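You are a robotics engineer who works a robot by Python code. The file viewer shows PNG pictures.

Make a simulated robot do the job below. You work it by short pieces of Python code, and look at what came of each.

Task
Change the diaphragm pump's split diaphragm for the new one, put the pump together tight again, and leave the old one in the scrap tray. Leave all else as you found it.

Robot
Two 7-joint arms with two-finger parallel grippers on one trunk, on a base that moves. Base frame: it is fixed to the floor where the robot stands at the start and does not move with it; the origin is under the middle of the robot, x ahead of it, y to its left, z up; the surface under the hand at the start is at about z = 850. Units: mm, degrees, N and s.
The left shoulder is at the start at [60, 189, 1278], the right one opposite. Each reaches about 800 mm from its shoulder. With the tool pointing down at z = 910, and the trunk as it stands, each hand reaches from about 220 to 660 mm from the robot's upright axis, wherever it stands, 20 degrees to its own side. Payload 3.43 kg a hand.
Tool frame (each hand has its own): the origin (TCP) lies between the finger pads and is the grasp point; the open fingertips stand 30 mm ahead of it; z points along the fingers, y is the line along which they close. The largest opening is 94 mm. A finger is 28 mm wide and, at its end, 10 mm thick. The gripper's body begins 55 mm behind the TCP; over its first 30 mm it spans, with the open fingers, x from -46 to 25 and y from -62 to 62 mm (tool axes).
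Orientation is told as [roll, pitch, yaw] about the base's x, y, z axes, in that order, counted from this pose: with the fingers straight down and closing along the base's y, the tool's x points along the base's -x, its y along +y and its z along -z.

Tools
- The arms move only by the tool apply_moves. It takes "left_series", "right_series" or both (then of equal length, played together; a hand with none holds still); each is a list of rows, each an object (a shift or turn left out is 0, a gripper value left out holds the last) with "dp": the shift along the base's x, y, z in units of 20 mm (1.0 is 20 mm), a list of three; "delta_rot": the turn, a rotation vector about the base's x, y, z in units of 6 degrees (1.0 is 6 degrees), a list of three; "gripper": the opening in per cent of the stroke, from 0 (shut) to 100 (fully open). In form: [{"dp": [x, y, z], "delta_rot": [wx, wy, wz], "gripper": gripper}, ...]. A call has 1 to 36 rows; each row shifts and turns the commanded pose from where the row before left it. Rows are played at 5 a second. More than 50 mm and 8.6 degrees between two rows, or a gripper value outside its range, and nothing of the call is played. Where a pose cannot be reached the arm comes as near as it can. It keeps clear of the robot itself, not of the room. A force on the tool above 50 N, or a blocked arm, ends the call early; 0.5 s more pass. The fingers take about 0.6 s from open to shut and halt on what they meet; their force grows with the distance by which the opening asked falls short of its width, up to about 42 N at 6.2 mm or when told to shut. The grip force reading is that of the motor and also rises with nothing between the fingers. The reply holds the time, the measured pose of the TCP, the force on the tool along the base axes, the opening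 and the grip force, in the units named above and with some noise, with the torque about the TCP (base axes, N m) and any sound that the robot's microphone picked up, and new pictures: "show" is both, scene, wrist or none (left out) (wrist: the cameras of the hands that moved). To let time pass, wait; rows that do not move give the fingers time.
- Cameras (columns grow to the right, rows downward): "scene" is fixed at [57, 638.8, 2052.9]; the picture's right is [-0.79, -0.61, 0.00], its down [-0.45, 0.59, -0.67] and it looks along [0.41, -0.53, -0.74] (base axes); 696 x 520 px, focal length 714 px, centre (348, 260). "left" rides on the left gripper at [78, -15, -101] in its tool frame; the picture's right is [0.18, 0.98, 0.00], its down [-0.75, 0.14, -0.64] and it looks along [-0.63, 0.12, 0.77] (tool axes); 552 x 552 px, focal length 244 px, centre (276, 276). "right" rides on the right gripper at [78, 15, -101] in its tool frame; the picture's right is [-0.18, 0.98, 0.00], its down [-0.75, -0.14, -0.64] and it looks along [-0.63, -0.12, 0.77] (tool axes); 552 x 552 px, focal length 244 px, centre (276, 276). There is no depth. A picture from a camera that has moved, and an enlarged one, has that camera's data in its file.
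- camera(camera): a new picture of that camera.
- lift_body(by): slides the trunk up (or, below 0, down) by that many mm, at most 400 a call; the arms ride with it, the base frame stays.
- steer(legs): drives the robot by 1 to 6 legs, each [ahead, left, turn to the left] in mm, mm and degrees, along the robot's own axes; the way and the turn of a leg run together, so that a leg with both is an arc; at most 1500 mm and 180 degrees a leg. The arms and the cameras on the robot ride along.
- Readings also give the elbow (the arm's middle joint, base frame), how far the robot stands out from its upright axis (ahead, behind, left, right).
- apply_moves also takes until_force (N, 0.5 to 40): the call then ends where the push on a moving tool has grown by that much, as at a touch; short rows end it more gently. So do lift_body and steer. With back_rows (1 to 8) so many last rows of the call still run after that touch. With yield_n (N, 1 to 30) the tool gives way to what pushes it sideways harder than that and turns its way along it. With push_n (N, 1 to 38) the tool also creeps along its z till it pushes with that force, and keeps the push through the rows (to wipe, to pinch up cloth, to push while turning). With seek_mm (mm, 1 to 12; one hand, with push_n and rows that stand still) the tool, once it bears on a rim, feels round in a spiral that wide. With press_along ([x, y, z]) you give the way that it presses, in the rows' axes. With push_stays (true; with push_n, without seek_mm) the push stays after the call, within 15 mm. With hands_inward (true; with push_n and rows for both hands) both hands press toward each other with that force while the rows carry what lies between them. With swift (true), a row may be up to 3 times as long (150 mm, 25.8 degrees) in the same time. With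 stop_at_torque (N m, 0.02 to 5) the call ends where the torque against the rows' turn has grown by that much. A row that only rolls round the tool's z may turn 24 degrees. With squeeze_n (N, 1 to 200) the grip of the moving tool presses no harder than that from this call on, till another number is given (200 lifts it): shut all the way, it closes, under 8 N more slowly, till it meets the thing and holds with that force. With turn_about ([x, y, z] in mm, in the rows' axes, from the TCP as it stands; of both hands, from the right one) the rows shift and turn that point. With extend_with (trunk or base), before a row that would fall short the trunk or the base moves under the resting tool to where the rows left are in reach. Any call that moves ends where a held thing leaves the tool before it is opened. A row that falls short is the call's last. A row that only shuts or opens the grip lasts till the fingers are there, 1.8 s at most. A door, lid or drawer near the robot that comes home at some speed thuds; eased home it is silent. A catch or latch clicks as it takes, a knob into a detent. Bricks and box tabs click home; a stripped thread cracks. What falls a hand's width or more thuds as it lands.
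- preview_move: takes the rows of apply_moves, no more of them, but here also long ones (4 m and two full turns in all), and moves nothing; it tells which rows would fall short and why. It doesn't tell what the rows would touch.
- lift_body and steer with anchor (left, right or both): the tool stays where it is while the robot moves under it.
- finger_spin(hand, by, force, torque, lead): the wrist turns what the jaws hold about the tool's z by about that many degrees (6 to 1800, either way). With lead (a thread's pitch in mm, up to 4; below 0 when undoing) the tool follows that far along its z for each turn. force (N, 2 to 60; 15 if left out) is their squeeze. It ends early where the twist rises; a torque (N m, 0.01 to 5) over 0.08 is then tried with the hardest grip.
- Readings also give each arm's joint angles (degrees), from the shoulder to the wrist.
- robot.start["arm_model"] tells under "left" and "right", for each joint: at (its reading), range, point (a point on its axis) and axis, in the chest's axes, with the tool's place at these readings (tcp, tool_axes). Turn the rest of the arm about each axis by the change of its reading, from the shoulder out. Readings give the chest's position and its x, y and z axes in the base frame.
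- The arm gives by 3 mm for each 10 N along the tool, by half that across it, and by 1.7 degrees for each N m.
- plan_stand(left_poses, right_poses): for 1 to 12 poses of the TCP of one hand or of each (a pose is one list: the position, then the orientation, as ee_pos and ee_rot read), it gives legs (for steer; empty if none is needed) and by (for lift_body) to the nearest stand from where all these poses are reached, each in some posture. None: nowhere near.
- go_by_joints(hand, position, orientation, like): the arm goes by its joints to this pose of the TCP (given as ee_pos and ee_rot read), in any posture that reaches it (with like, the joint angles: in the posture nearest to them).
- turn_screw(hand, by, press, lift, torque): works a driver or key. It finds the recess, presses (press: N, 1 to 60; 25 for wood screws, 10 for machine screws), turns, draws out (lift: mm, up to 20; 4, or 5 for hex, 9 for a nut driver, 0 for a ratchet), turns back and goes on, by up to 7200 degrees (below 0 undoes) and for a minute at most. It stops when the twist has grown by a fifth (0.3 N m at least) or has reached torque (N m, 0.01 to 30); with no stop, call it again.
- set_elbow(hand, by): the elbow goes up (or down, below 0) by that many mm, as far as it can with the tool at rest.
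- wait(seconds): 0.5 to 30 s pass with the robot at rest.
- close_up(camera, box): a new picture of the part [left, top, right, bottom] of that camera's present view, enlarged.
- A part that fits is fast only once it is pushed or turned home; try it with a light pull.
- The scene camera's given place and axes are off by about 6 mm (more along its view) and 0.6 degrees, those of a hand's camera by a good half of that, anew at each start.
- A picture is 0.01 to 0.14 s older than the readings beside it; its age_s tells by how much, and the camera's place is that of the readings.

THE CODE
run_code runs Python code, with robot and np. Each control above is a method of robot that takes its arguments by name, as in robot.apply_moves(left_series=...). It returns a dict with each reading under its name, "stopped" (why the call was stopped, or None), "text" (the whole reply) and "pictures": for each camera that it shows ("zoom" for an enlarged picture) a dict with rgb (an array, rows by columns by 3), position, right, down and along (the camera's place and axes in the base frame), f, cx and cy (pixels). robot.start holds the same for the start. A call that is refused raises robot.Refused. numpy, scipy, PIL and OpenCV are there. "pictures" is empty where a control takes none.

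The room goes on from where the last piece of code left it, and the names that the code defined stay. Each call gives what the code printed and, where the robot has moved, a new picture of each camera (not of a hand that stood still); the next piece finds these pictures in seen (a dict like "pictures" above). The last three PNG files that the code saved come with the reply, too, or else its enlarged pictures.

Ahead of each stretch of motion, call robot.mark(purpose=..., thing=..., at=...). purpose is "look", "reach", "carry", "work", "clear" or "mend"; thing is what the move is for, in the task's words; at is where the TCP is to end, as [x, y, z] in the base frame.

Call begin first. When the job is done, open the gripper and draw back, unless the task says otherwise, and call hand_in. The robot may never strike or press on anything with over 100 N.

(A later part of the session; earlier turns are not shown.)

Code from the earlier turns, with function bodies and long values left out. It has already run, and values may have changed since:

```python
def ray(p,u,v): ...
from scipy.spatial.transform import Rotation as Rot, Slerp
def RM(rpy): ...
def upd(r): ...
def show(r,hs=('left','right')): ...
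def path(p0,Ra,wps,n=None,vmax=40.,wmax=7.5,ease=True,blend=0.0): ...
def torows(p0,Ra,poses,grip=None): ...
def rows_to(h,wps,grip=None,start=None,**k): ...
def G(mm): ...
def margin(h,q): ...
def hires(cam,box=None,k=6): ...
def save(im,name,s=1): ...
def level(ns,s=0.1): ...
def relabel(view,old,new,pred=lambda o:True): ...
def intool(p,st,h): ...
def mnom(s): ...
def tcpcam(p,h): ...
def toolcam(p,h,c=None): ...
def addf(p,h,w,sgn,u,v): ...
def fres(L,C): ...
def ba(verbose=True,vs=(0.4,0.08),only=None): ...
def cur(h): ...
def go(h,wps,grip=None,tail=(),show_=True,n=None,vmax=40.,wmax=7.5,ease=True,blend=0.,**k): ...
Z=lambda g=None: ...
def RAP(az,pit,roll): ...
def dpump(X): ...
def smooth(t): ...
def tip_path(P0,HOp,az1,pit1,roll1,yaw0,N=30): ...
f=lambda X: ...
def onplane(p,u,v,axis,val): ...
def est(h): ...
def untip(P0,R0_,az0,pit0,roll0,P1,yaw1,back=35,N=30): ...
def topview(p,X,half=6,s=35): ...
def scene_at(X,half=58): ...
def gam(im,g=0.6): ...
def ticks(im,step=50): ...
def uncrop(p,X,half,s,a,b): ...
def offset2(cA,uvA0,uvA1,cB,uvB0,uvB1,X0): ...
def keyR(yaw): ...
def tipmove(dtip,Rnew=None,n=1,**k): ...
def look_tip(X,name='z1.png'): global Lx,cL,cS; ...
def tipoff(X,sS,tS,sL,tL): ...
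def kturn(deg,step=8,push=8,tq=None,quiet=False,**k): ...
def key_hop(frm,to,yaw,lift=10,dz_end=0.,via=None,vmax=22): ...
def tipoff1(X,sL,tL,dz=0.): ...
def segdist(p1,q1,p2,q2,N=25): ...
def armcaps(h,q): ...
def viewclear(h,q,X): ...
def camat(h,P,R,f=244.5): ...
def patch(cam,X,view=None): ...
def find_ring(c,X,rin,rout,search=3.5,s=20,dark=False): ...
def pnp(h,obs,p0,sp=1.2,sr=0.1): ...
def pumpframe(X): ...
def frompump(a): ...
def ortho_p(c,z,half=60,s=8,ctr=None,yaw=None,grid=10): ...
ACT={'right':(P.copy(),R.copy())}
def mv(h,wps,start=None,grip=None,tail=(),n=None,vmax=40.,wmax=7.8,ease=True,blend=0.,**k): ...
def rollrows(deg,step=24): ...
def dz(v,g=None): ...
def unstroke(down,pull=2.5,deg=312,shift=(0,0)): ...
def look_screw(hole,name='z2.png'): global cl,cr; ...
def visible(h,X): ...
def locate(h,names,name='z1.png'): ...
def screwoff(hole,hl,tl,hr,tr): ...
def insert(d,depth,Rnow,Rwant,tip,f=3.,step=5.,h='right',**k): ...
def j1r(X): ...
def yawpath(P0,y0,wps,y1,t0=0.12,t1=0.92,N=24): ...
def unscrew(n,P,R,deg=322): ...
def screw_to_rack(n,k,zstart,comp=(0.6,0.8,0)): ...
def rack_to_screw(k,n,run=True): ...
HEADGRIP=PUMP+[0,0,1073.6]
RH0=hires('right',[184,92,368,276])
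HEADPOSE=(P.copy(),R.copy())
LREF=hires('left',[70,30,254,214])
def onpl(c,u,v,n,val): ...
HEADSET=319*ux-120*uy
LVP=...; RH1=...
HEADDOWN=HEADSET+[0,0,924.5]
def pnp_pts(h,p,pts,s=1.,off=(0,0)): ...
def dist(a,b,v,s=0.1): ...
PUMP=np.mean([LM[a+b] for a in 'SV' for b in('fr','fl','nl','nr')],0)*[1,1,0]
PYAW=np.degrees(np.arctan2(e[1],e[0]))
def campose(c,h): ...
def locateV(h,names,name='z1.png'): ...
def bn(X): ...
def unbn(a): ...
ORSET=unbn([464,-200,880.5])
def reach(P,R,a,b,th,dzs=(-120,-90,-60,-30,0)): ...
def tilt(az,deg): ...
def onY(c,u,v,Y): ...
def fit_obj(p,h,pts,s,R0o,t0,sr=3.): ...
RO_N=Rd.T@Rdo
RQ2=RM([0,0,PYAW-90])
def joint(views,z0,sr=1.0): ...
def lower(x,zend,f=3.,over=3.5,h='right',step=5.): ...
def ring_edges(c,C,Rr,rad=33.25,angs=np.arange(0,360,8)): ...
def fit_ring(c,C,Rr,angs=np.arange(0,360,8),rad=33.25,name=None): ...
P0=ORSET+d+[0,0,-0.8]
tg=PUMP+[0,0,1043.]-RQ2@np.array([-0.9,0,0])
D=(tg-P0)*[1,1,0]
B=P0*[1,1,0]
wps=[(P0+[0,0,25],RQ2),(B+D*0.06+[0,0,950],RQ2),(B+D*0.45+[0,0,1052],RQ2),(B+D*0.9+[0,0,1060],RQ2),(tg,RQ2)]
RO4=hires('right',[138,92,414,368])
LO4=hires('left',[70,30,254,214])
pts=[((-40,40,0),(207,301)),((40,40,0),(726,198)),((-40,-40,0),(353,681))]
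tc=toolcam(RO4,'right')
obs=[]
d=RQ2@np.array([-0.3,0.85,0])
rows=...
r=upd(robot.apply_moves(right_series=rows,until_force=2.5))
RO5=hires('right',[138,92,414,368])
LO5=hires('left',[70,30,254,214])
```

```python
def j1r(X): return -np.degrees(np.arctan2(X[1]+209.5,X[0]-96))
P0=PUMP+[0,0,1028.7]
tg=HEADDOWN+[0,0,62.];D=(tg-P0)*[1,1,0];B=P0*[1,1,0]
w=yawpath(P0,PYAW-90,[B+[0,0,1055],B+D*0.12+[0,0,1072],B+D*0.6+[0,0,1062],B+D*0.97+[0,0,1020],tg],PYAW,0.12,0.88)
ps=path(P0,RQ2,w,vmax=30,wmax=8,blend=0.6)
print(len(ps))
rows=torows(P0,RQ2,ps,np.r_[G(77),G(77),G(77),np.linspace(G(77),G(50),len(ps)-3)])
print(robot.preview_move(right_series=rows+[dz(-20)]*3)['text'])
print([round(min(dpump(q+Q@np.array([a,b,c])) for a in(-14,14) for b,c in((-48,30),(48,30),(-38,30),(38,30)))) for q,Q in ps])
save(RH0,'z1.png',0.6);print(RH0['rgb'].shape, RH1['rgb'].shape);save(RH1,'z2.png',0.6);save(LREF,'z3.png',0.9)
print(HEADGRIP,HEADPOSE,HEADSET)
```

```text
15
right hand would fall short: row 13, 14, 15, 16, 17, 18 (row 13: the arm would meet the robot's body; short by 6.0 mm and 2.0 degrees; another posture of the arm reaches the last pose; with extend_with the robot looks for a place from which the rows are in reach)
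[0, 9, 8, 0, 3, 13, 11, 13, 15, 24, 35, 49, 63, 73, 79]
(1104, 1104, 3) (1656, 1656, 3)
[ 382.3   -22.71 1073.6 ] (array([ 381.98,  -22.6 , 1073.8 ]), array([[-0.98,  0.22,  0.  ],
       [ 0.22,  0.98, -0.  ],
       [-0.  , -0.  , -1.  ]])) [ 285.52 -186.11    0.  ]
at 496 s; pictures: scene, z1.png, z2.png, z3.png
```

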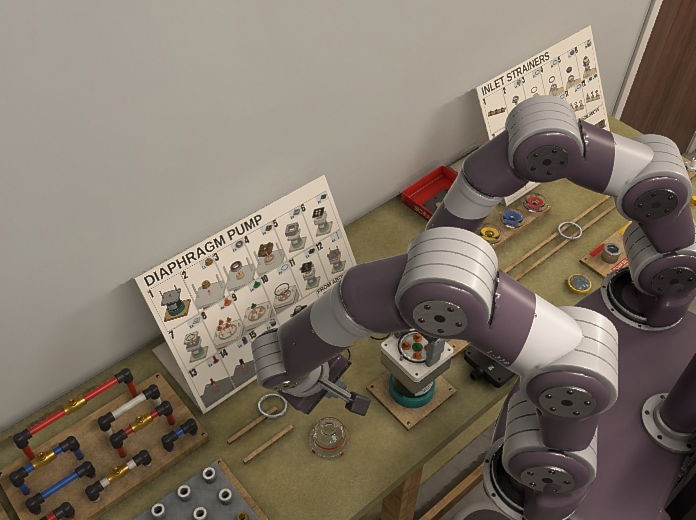

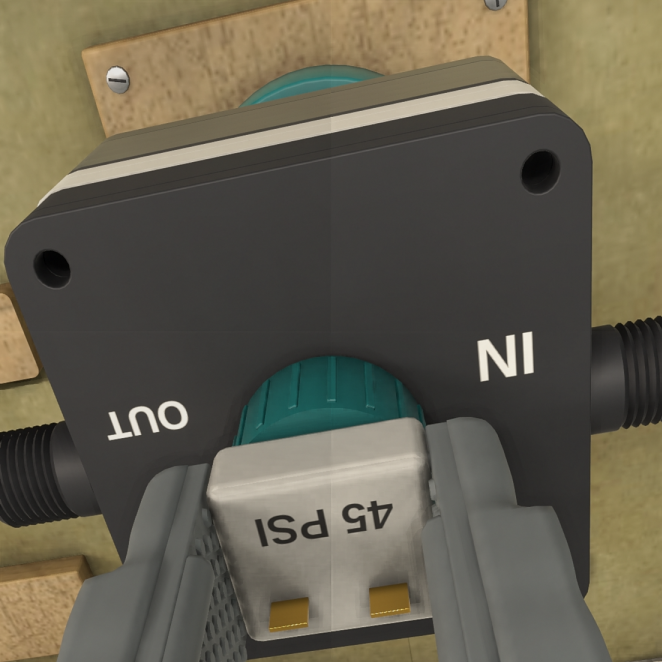

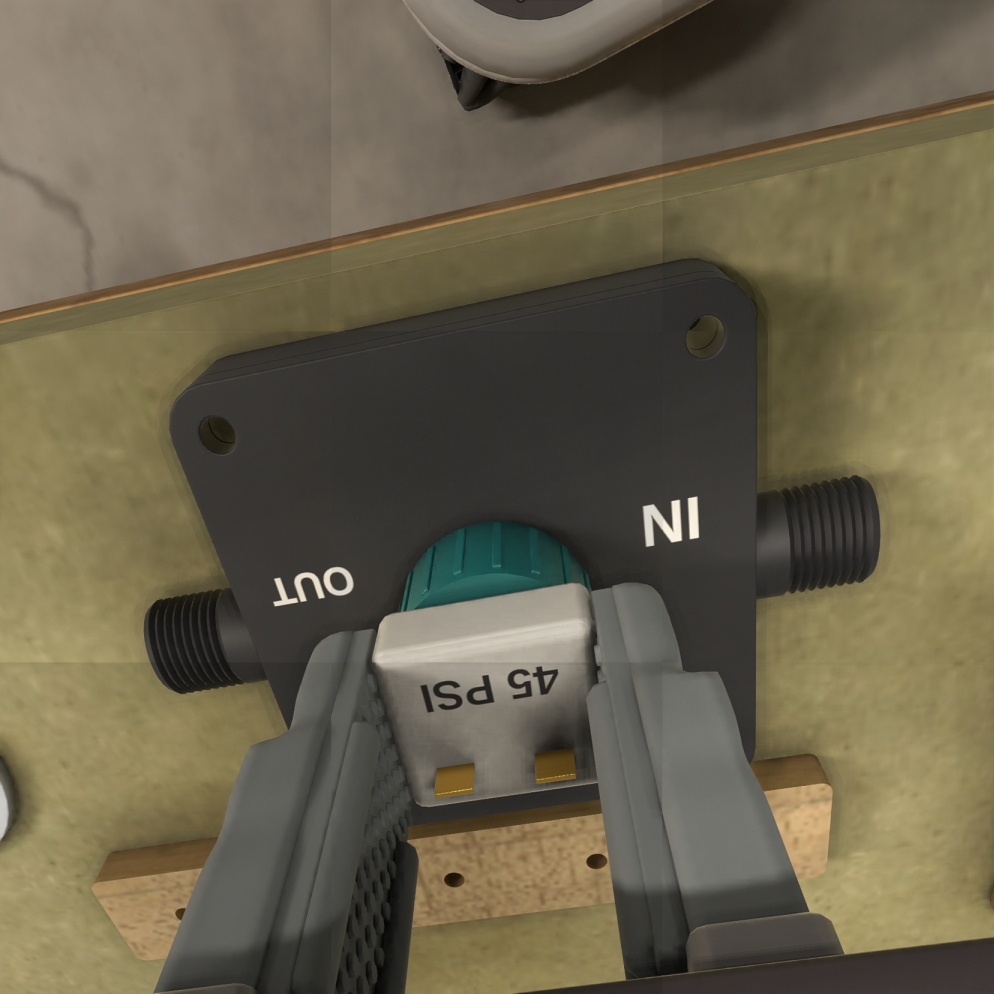

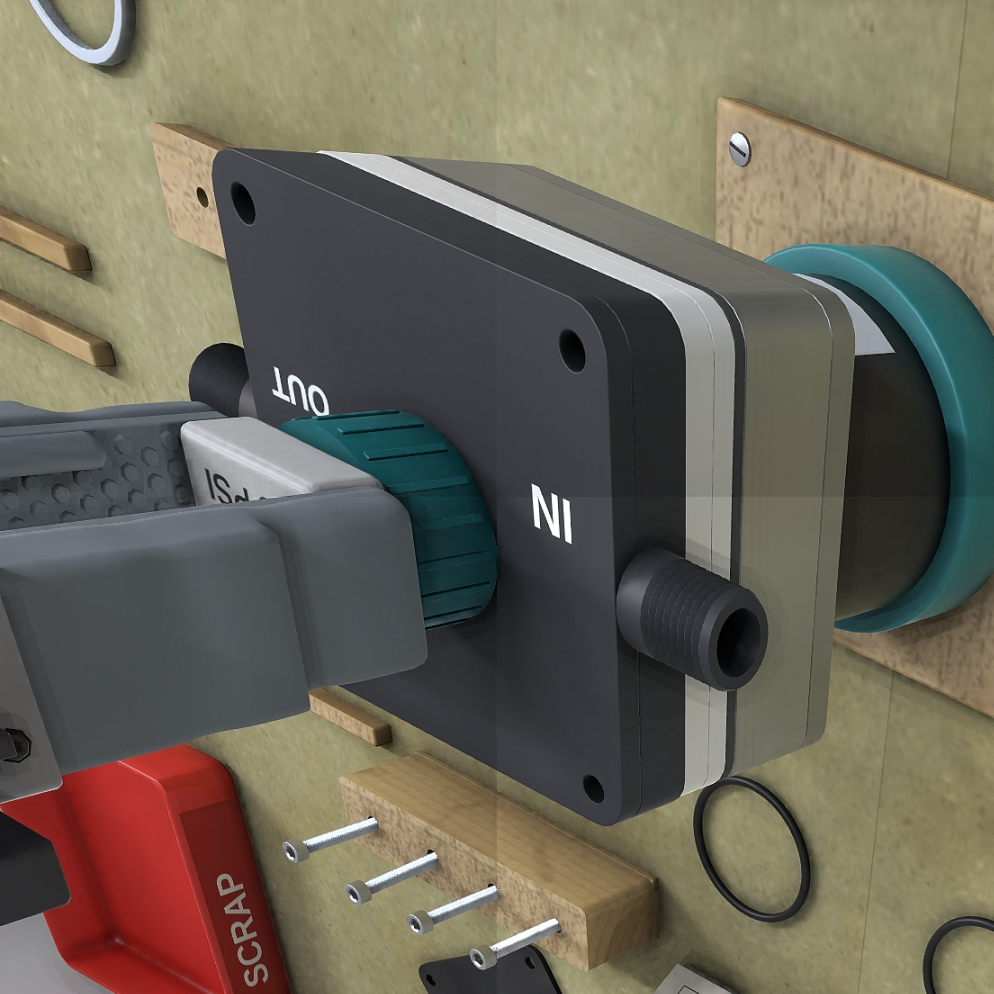

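```python
wps=[(B+[0,0,1055],RQ2),(B+D*0.12+[0,0,1066],RQ2),(B+D*0.6+[0,0,1056],RQ2),(B+D*0.97+[0,0,1010],RQ2),(HEADDOWN+[0,0,40],RQ2)]
rows=rows_to('right',wps,start=(P0,RQ2),vmax=32,blend=0.6)
print(robot.preview_move(right_series=rows+[dz(-20)]*2)['text'])
# switch box size from the old pictures
tc=toolcam(RH1,'right')
for q in [(379,640),(590,606),(420,806),(594,783)]:
    o,dd=ray(tc,(q[0]+.5)/.6,(q[1]+.5)/.6);print(q,o+dd*(17.3-o[2])/dd[2])
for q in [(381,622),(588,589)]:
    o,dd=ray(tc,(q[0]+.5)/.6,(q[1]+.5)/.6);print(q,o+dd*(32-o[2])/dd[2])
p=hires('right',[230,250,322,342]);save(p,'z1.png',1.5)
```

```text
every row is in reach
(379, 640) [ 17.97 -13.91  17.3 ]
(590, 606) [17.67 16.6  17.3 ]
(420, 806) [-12.84 -15.4   17.3 ]
(594, 783) [-13.33  13.6   17.3 ]
(381, 622) [ 13.76 -16.36  32.  ]
(588, 589) [13.3  16.92 32.  ]
at 496 s; pictures: scene, z1.png
```

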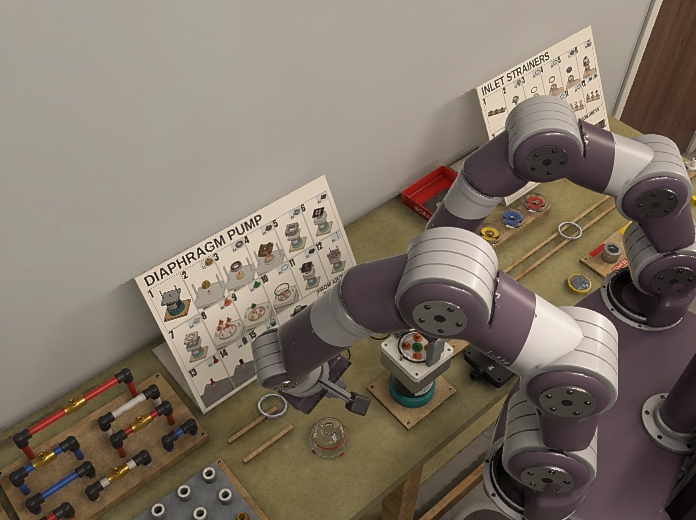

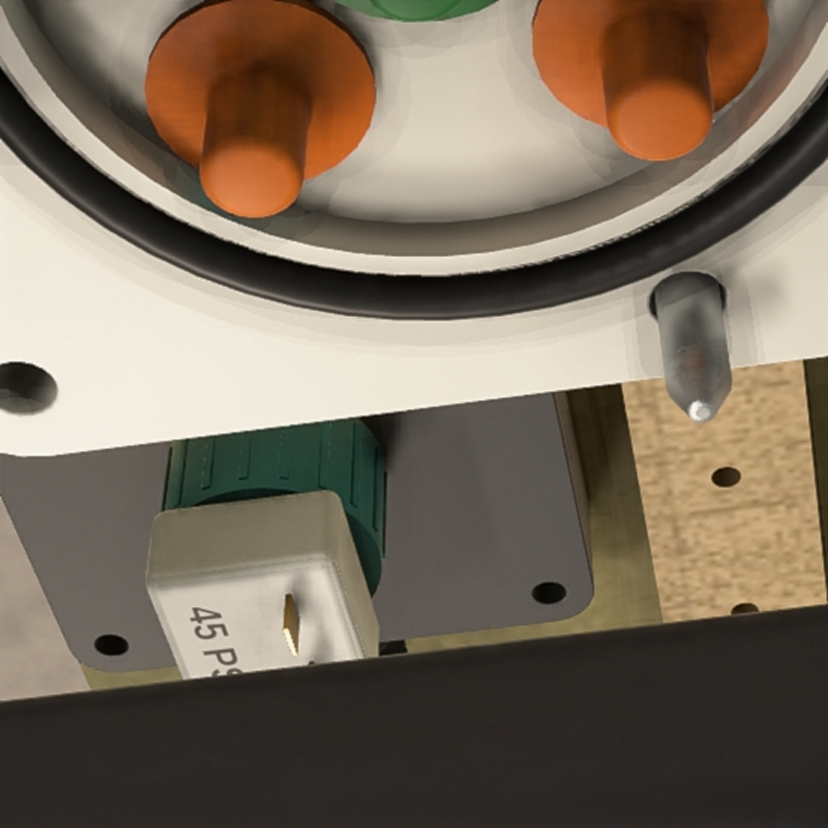

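```python
P0=PUMP+[0,0,1028.9];tg=HEADDOWN+[0,0,28.];D=(tg-P0)*[1,1,0];B=P0*[1,1,0]
wps=[(B+[0,0,1053],RQ2),(B+D*0.12+[0,0,1064],RQ2),(B+D*0.62+[0,0,1054],RQ2),(B+D*0.98+[0,0,1005],RQ2),(tg,RQ2)]
ps=path(P0,RQ2,wps,vmax=32,blend=0.6);n=len(ps)
rows=torows(P0,RQ2,ps,np.r_[[G(77)]*3,np.linspace(G(77),G(46),n-5),[G(46)]*2])+[Z(),Z()]
print(n,robot.preview_move(right_series=rows)['text'])
robot.mark(purpose='clear',thing='O-ring',at=(B+[0,0,1053]).tolist())
r=upd(robot.apply_moves(right_series=[Z(G(77))]))
robot.mark(purpose='reach',thing='pump head',at=HEADDOWN.tolist())
r=upd(robot.apply_moves(right_series=rows));show(r,('right',));ACT['right']=(tg,RQ2)
RH2=hires('right',[138,92,414,368]);save(RH2,'z1.png',0.6)
LO6=hires('left',[70,30,254,214]);save(LO6,'z2.png',0.9)
save(LVP,'z3.png',0.9)
```

```text
11 every row is in reach
t 499.8 stopped: None
  right [285.4, -185.1, 953.5] [-0.1, 0.1, -102.7] F [-0.3, 0.2, 0.6] T [-0.02, 0.0, 0.01] w 45.4 gf 0.0 j [-7.6, 14.8, 61.5, 113.1, -0.8, -9.4, 111.1]
at 500 s; pictures: scene, right, z1.png, z2.png, z3.png
```

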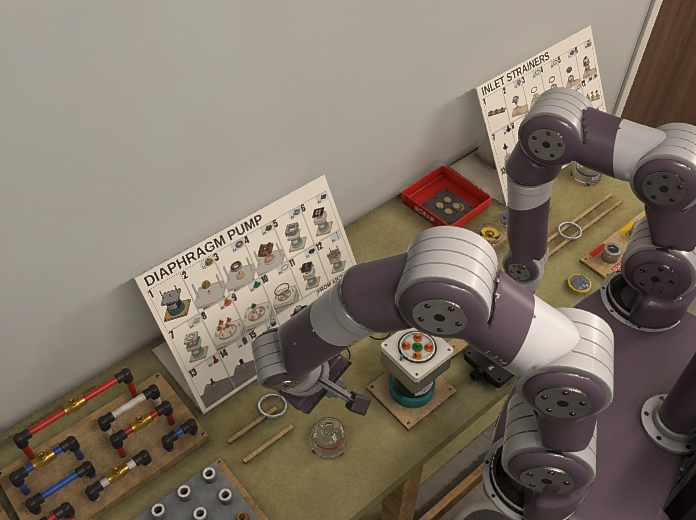

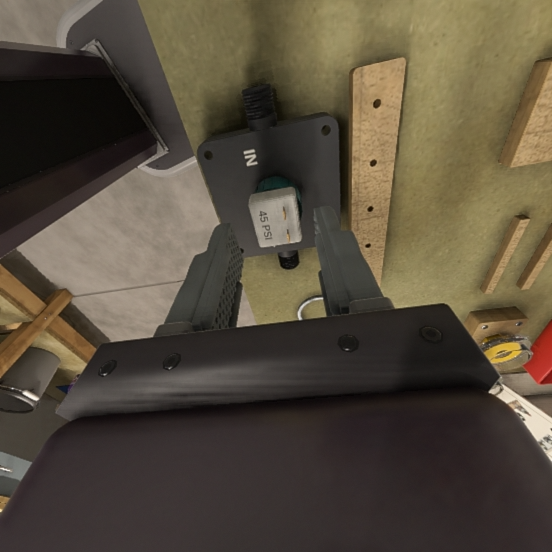

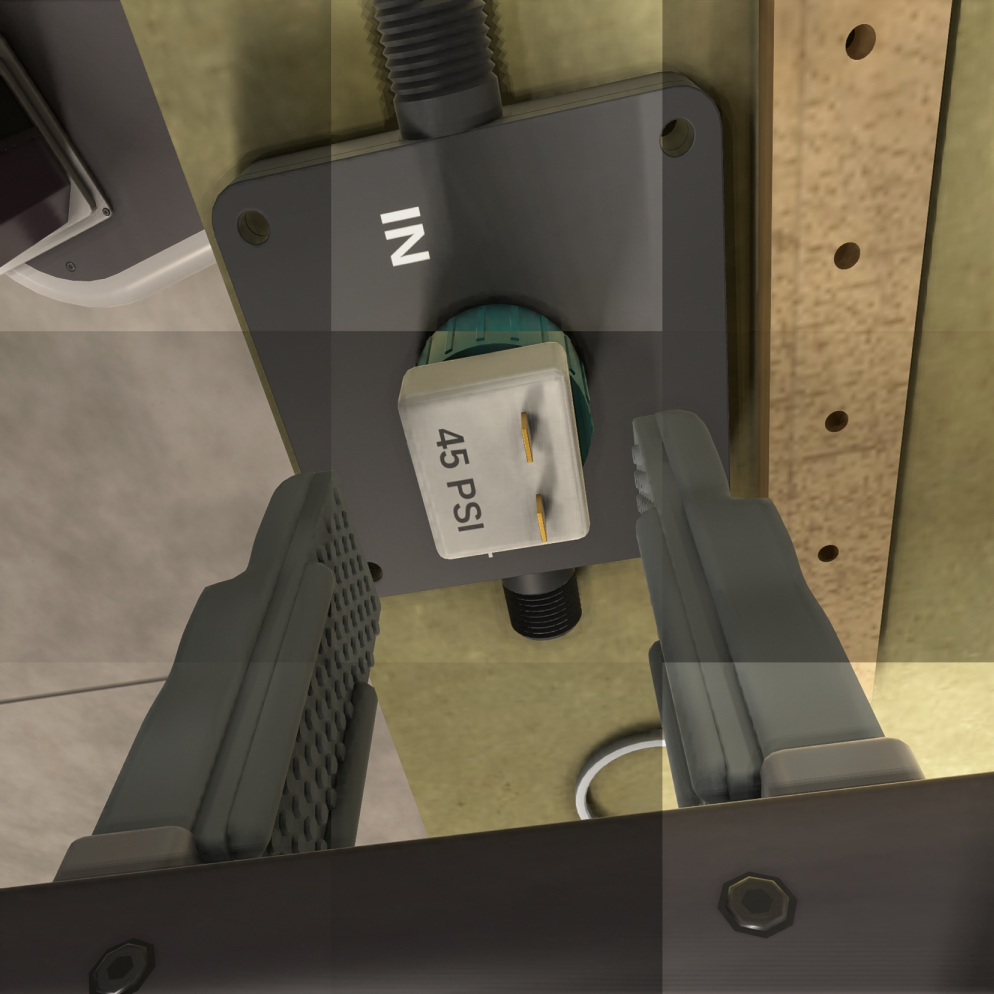

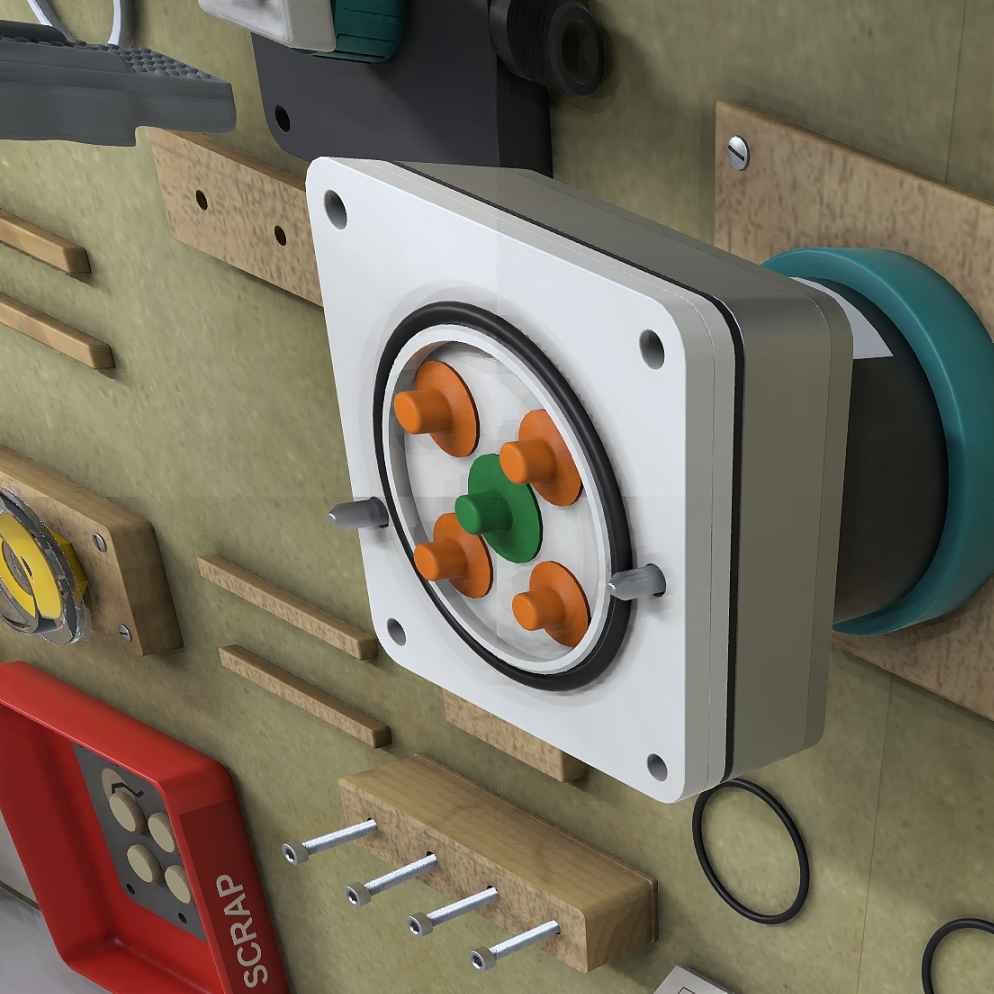

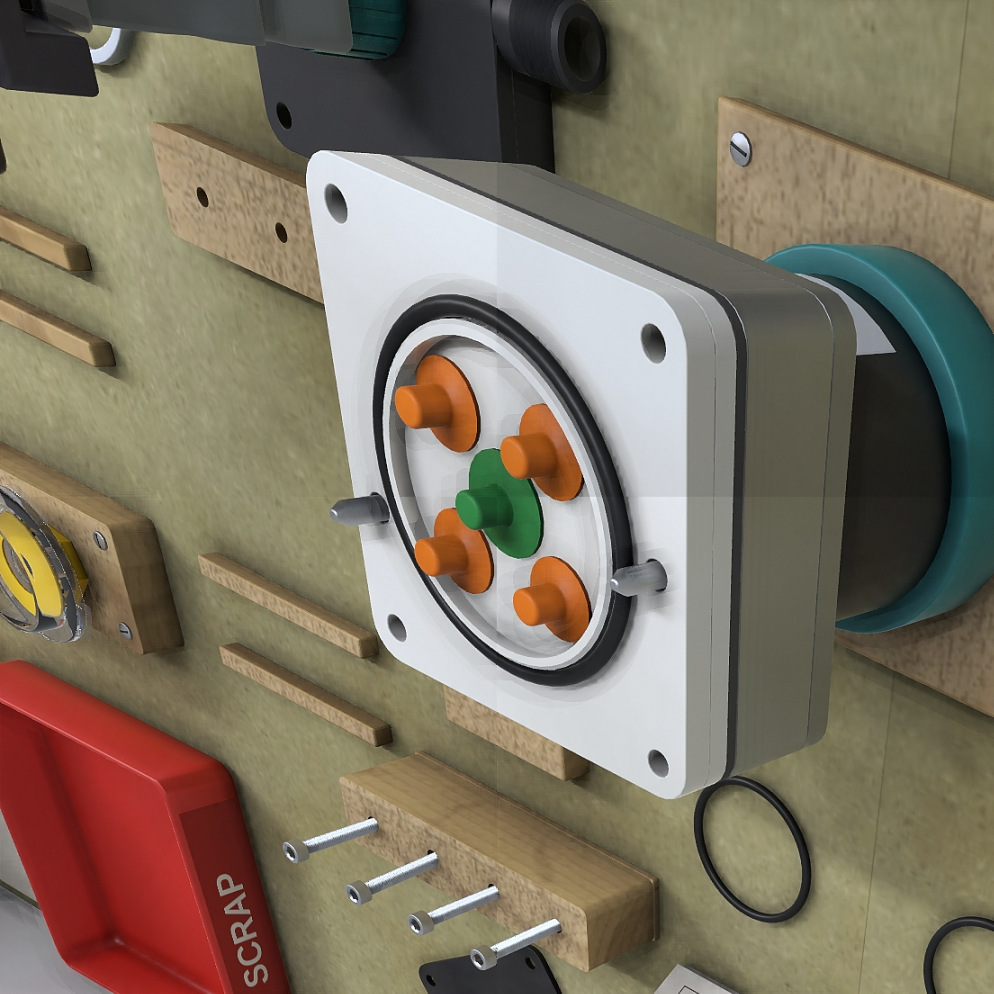

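```python
pts=[((-40,40,0),(254,227)),((40,40,0),(677,137)),((-40,-40,0),(373,572))]
t,Ro=fit_obj(RH2,'right',pts,0.6,RO_N,[0,0,84],sr=0.5)
d=RQ2@np.array([t[0],t[1],0]);down=t[2]-57.0
wz=-np.degrees(Rot.from_matrix(Ro@RO_N.T).as_rotvec())[2]
print(d,down,wz)
rows=[{'dp':[d[0]/20,d[1]/20,-0.25*down/20],'delta_rot':[0,0,wz/6]},dz(-0.4*down),dz(-0.25*down),dz(-0.1*down),Z(0),Z()]
r=upd(robot.apply_moves(right_series=rows,squeeze_n=200));show(r,('right',))
ACT['right']=(tg+d+[0,0,-down],RM([0,0,PYAW-90+wz]))
RH3=hires('right',[138,92,414,368]);save(RH3,'z1.png',0.6)
```

```text
in tool: at [-0.17  0.46 84.19] turned [-0.14 -0.13 -0.38] res [ 1.   1.5  0.6 -1.  -2.  -0.6]
[ 0.41 -0.26  0.  ] 27.193872350680678 0.375315930871302
t 501.6 stopped: None
  right [286.6, -184.5, 926.2] [-0.3, 0.0, -102.2] F [-0.1, 0.8, 1.6] T [0.03, -0.07, 0.01] w 28.8 gf 42.4 j [-7.5, 20.8, 63.7, 107.6, -0.5, -11.9, 110.2]
at 502 s; pictures: scene, right, z1.png
```

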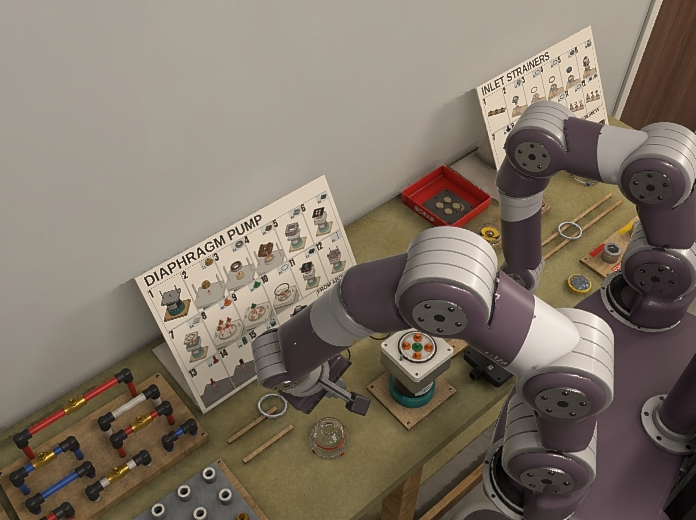

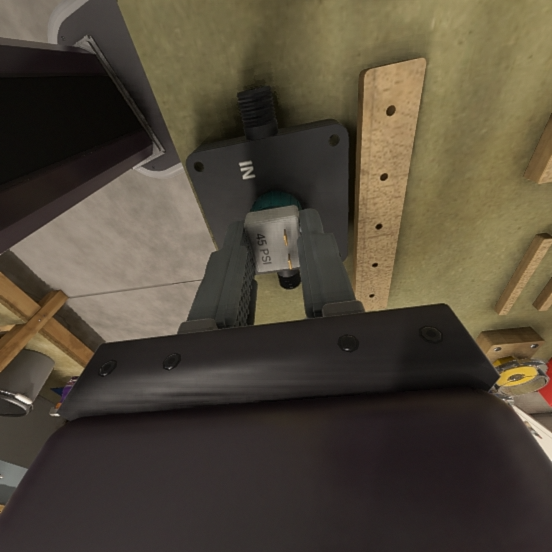

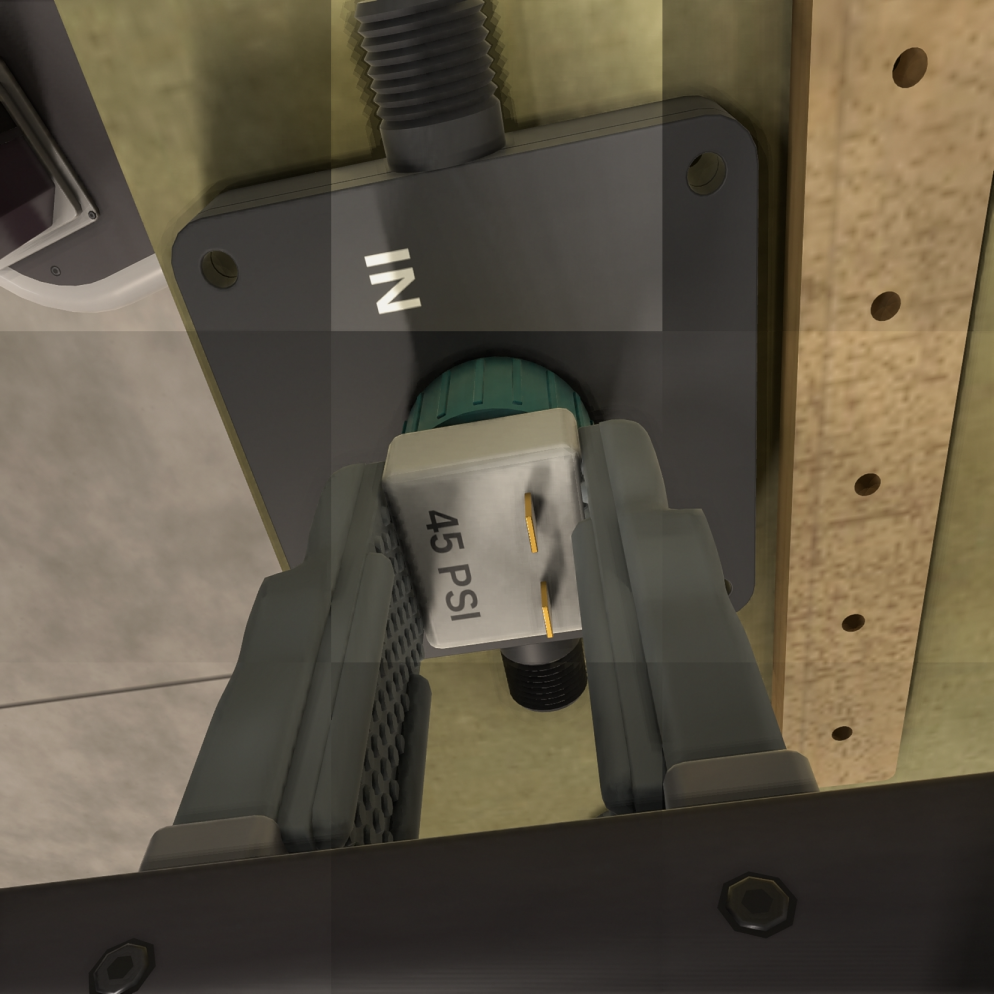

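```python
pts=[((-40,40,0),(220,270)),((40,40,0),(706,173))]
t,Ro=fit_obj(RH3,'right',pts,0.6,RO_N,[0,0,57],sr=0.2)
P0,Ra=ACT['right']
tg=PUMP+[0,0,1091.]-RQ2@np.array([t[0],t[1],0])
D=(tg-P0)*[1,1,0];B=P0*[1,1,0]
wps=[(P0+[0,0,30],Ra),(B+D*0.04+[0,0,1020],RQ2),(B+D*0.2+[0,0,1085],RQ2),(B+D*0.45+[0,0,1106],RQ2),(B+D*0.92+[0,0,1105],RQ2),(tg,RQ2)]
ps=path(P0+[0,0,5.5],Ra,wps,vmax=26,blend=0.6)
print([(pumpframe(q)+[0,74,-76.5]).round().tolist() for q,Q in ps])
rows=[dz(1.5),dz(4)]+torows(P0+[0,0,5.5],Ra,ps)+[Z(),Z()]
pv=robot.preview_move(right_series=rows)['text'];print(len(rows),pv)
if pv.startswith('every'):
    robot.mark(purpose='carry',thing='pump head onto the pump',at=(PUMP+[0,0,1074.5]).tolist())
    r=upd(robot.apply_moves(right_series=rows));show(r,('right',));ACT['right']=(tg,RQ2)
    RH4=hires('right',[138,92,414,368]);save(RH4,'z1.png',0.6)
    LH4=hires('left',[70,30,254,214]);save(LH4,'z2.png',0.9)
```

```text
in tool: at [-0.4   0.29 56.85] turned [-0.03 -0.    0.15] res [ 0.1  0.5 -0.1 -0.5]
[[-58.0, -107.0, 868.0], [-57.0, -106.0, 891.0], [-57.0, -103.0, 917.0], [-55.0, -99.0, 942.0], [-52.0, -90.0, 966.0], [-49.0, -79.0, 989.0], [-45.0, -66.0, 1009.0], [-38.0, -45.0, 1021.0], [-31.0, -22.0, 1028.0], [-23.0, 2.0, 1029.0], [-15.0, 27.0, 1029.0], [-8.0, 51.0, 1028.0], [-3.0, 67.0, 1021.0], [-0.0, 74.0, 1014.0]]
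18 every row is in reach
t 505.5 stopped: None
  right [380.9, -19.9, 1091.0] [-0.1, 0.0, -102.7] F [0.2, 0.2, -0.9] T [-0.02, 0.03, -0.01] w 28.8 gf 42.1 j [-33.6, 15.2, 31.2, 103.7, 0.2, 30.0, 136.1]
at 506 s; pictures: scene, right, z1.png, z2.png
```

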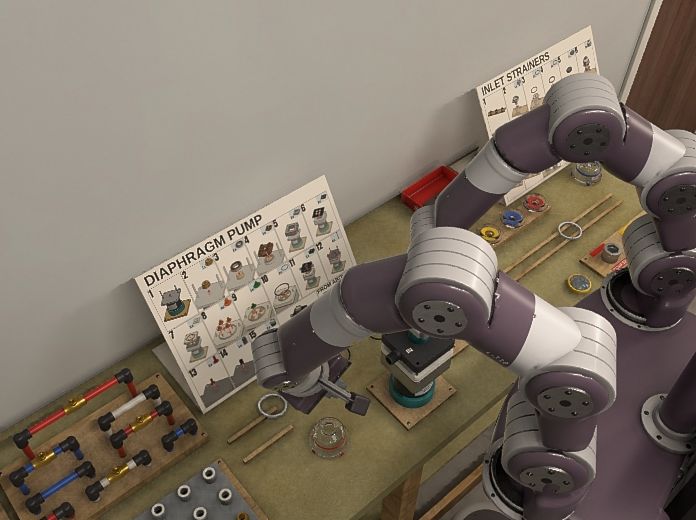

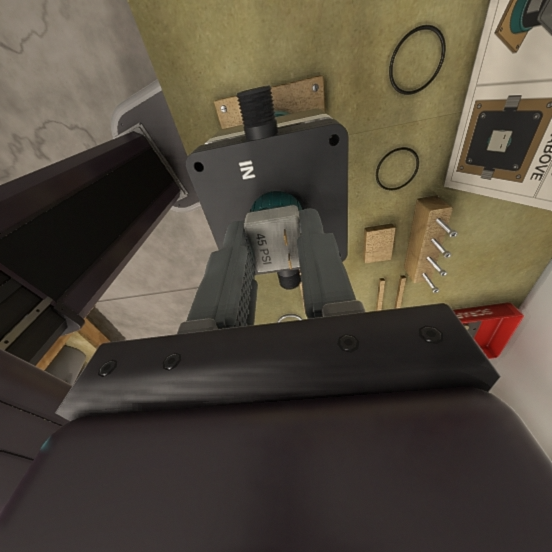

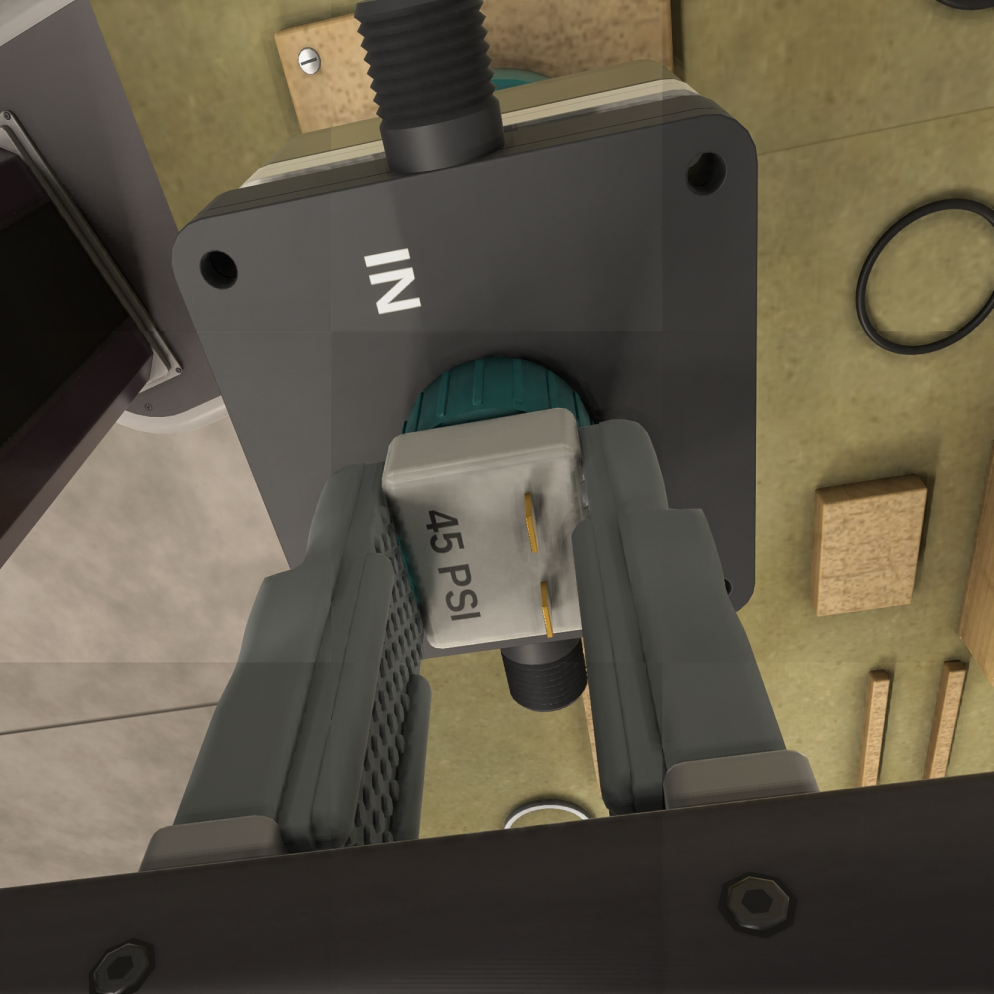

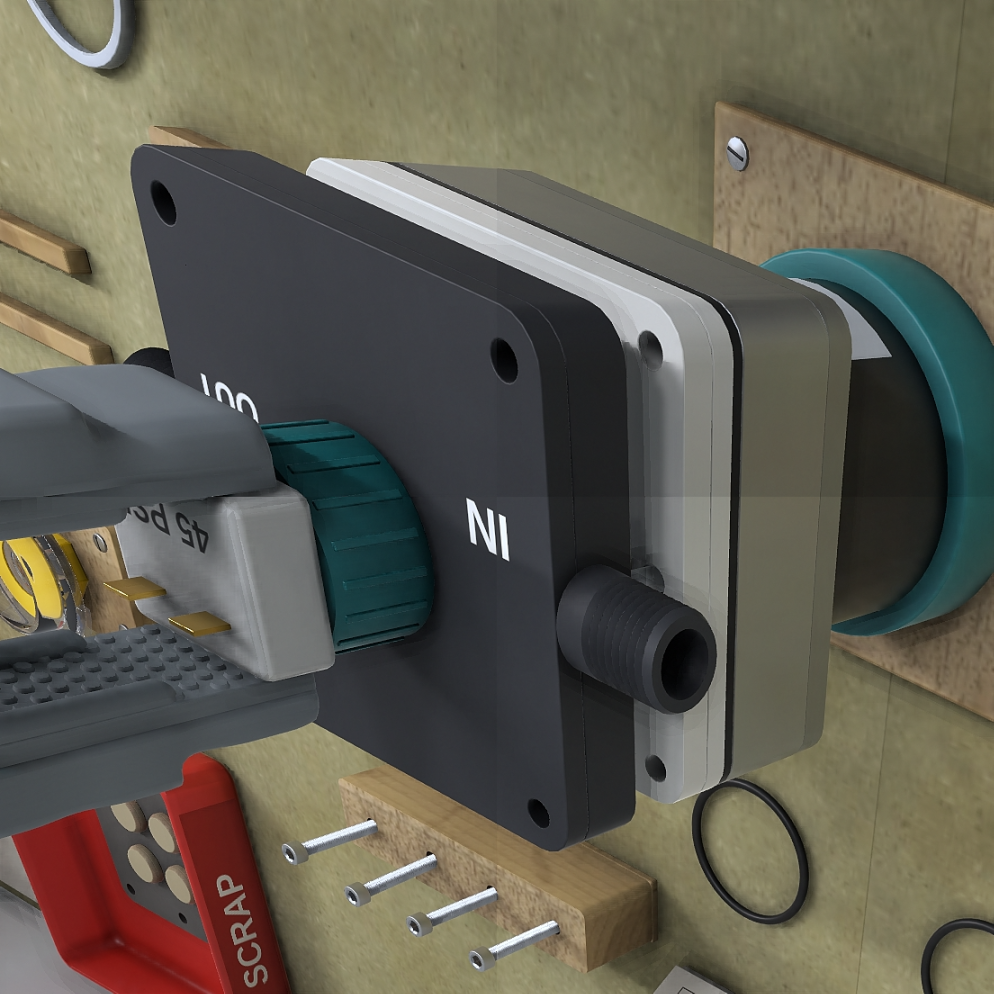

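```python
vref=[(LREF,'left',0.9,[('Bnr',(740,149)),('Vnr',(336,203)),('Vnl',(653,343)),('Vfl',(658,763))],[((-40,-40,0),(243,203)),((-40,40,0),(572,351)),((40,40,0),(593,788))])]
xr=joint(vref,1017.5,sr=0.3)
vl=(LH4,'left',0.9,[('Bnr',(738,153)),('Vnr',(335,209)),('Vnl',(651,348)),('Vfl',(656,767))],[((-40,-40,0),(163,202)),((-40,40,0),(503,360)),((40,40,0),(539,813))])
x1=joint([vl],1034,sr=0.3)
vr=(RH4,'right',0.6,[('Bnl',(310,61))],[((-40,40,0),(219,270)),((40,40,0),(706,173))])
x=joint([vl,vr],1034,sr=0.3)
```

```text
object in pump frame [   0.33    0.33 1018.32] turned [-0.05  0.01 -0.09] +- [0.32 0.84 0.75 0.21 0.22 0.16] 
 res [-0.2 -0.1  0.3  0.4 -0.3  0.1  0.  -0.6  0.1  0.1 -0.1 -0.1  0.   0.1 -1.4 -0.6  0.5  0.2 -0.2 -0.5 -0.2  0.  -0.3]
object in pump frame [  -0.6     2.23 1034.81] turned [ 0.01  0.08 -0.21] +- [0.32 0.83 0.71 0.2  0.22 0.16] 
 res [ 0.5  0.   0.1 -0.1 -0.6  0.6  0.  -0.8 -0.   0.3  0.2 -0.4 -0.2  0.1 -0.6 -0.7  0.3  0.   0.2  0.3  0.   0.3 -0.7]
object in pump frame [  -0.6     2.1  1034.71] turned [-0.    0.08 -0.25] +- [0.18 0.31 0.35 0.19 0.22 0.11] 
 res [ 0.5  0.   0.  -0.  -0.6  0.7  0.1 -0.7  0.   0.2  0.2 -0.3 -0.2 -0.  -0.6 -0.7  0.3  0.   0.1  0.4 -0.3  0.2  0.   0.2  0.1 -0.2 -0.   0.9 -0.1 -0.5 -0.1
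 -0.5 -0.   0.3 -0.8]
at 506 s; pictures: none, as the robot has not moved
```

```python
x[:3]=[-0.75,1.95,1034.2];x[3:6]=[0,0.05,-0.2]
r=lower(x,1017.5,f=5.,over=4)
LH5=hires('left',[70,30,254,214]);save(LH5,'z2.png',0.9)
```

```text
t 507.7 stopped: stopped in row 8 (right hand): the force on the tool changed by as much as was asked; the commanded pose now lies on the row's line, as far along as the tool got
  right [382.9, -19.8, 1075.9] [-0.1, -0.1, -102.4] F [-1.5, 0.3, -0.4] T [-0.03, 0.07, -0.03] w 28.8 gf 42.1 j [-33.2, 17.0, 32.5, 103.1, 0.3, 27.5, 135.3]
stopped in row 8 (right hand): the force on the tool changed by as much as was asked; the commanded pose now lies on the row's line, as far along as the tool got
at 508 s; pictures: scene, right, z2.png
```

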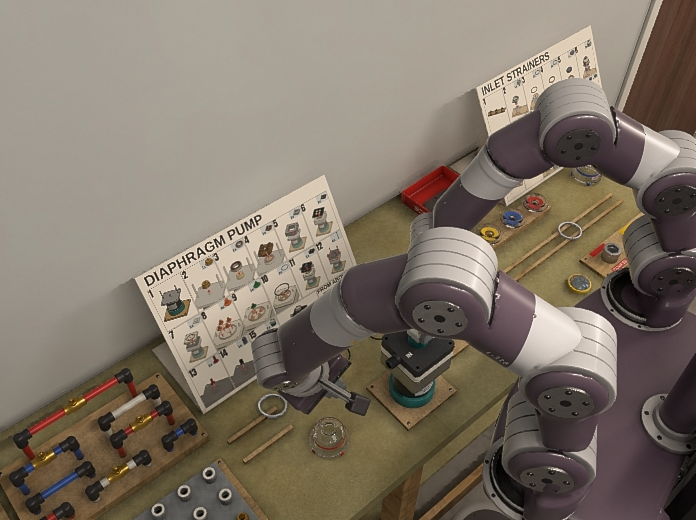

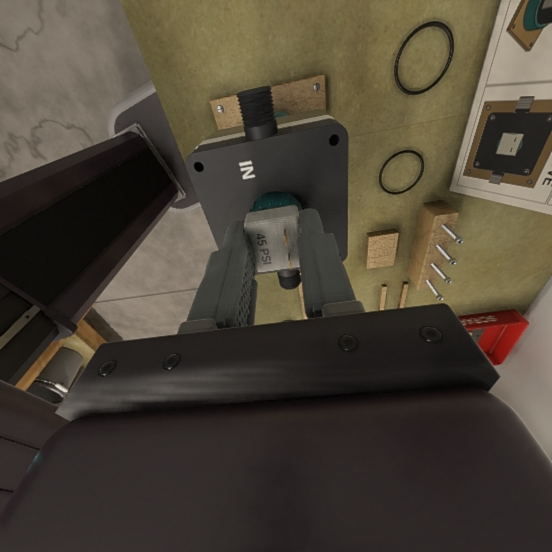

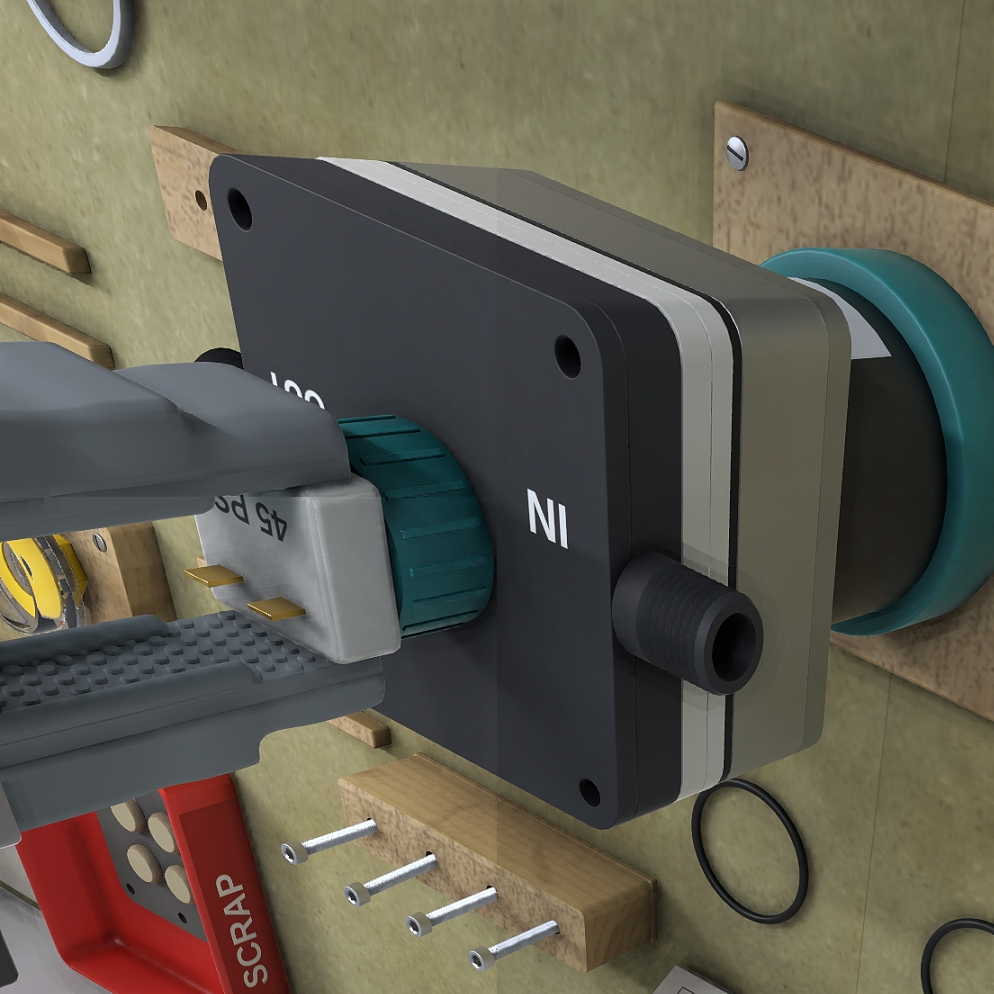

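```python
robot.mark(purpose='work',thing='pump head',at=(PUMP+[0,0,1074.2]).tolist())
r=upd(robot.apply_moves(right_series=[dz(-1)]*6,until_force=10));show(r,('right',))
LH6=hires('left',[70,30,254,214]);save(LH6,'z2.png',0.9)
RH6=hires('right',[138,92,414,368]);save(RH6,'z1.png',0.6)
```

```text
t 509.4 stopped: stopped in row 6 (right hand): the force on the tool changed by as much as was asked; the commanded pose now lies on the row's line, as far along as the tool got
  right [382.9, -19.9, 1075.9] [-0.1, -0.1, -102.4] F [-0.6, 0.2, -1.2] T [-0.01, 0.05, -0.04] w 28.8 gf 41.6 j [-33.2, 17.0, 32.5, 103.1, 0.3, 27.4, 135.4]
at 509 s; pictures: scene, z2.png, z1.png
```

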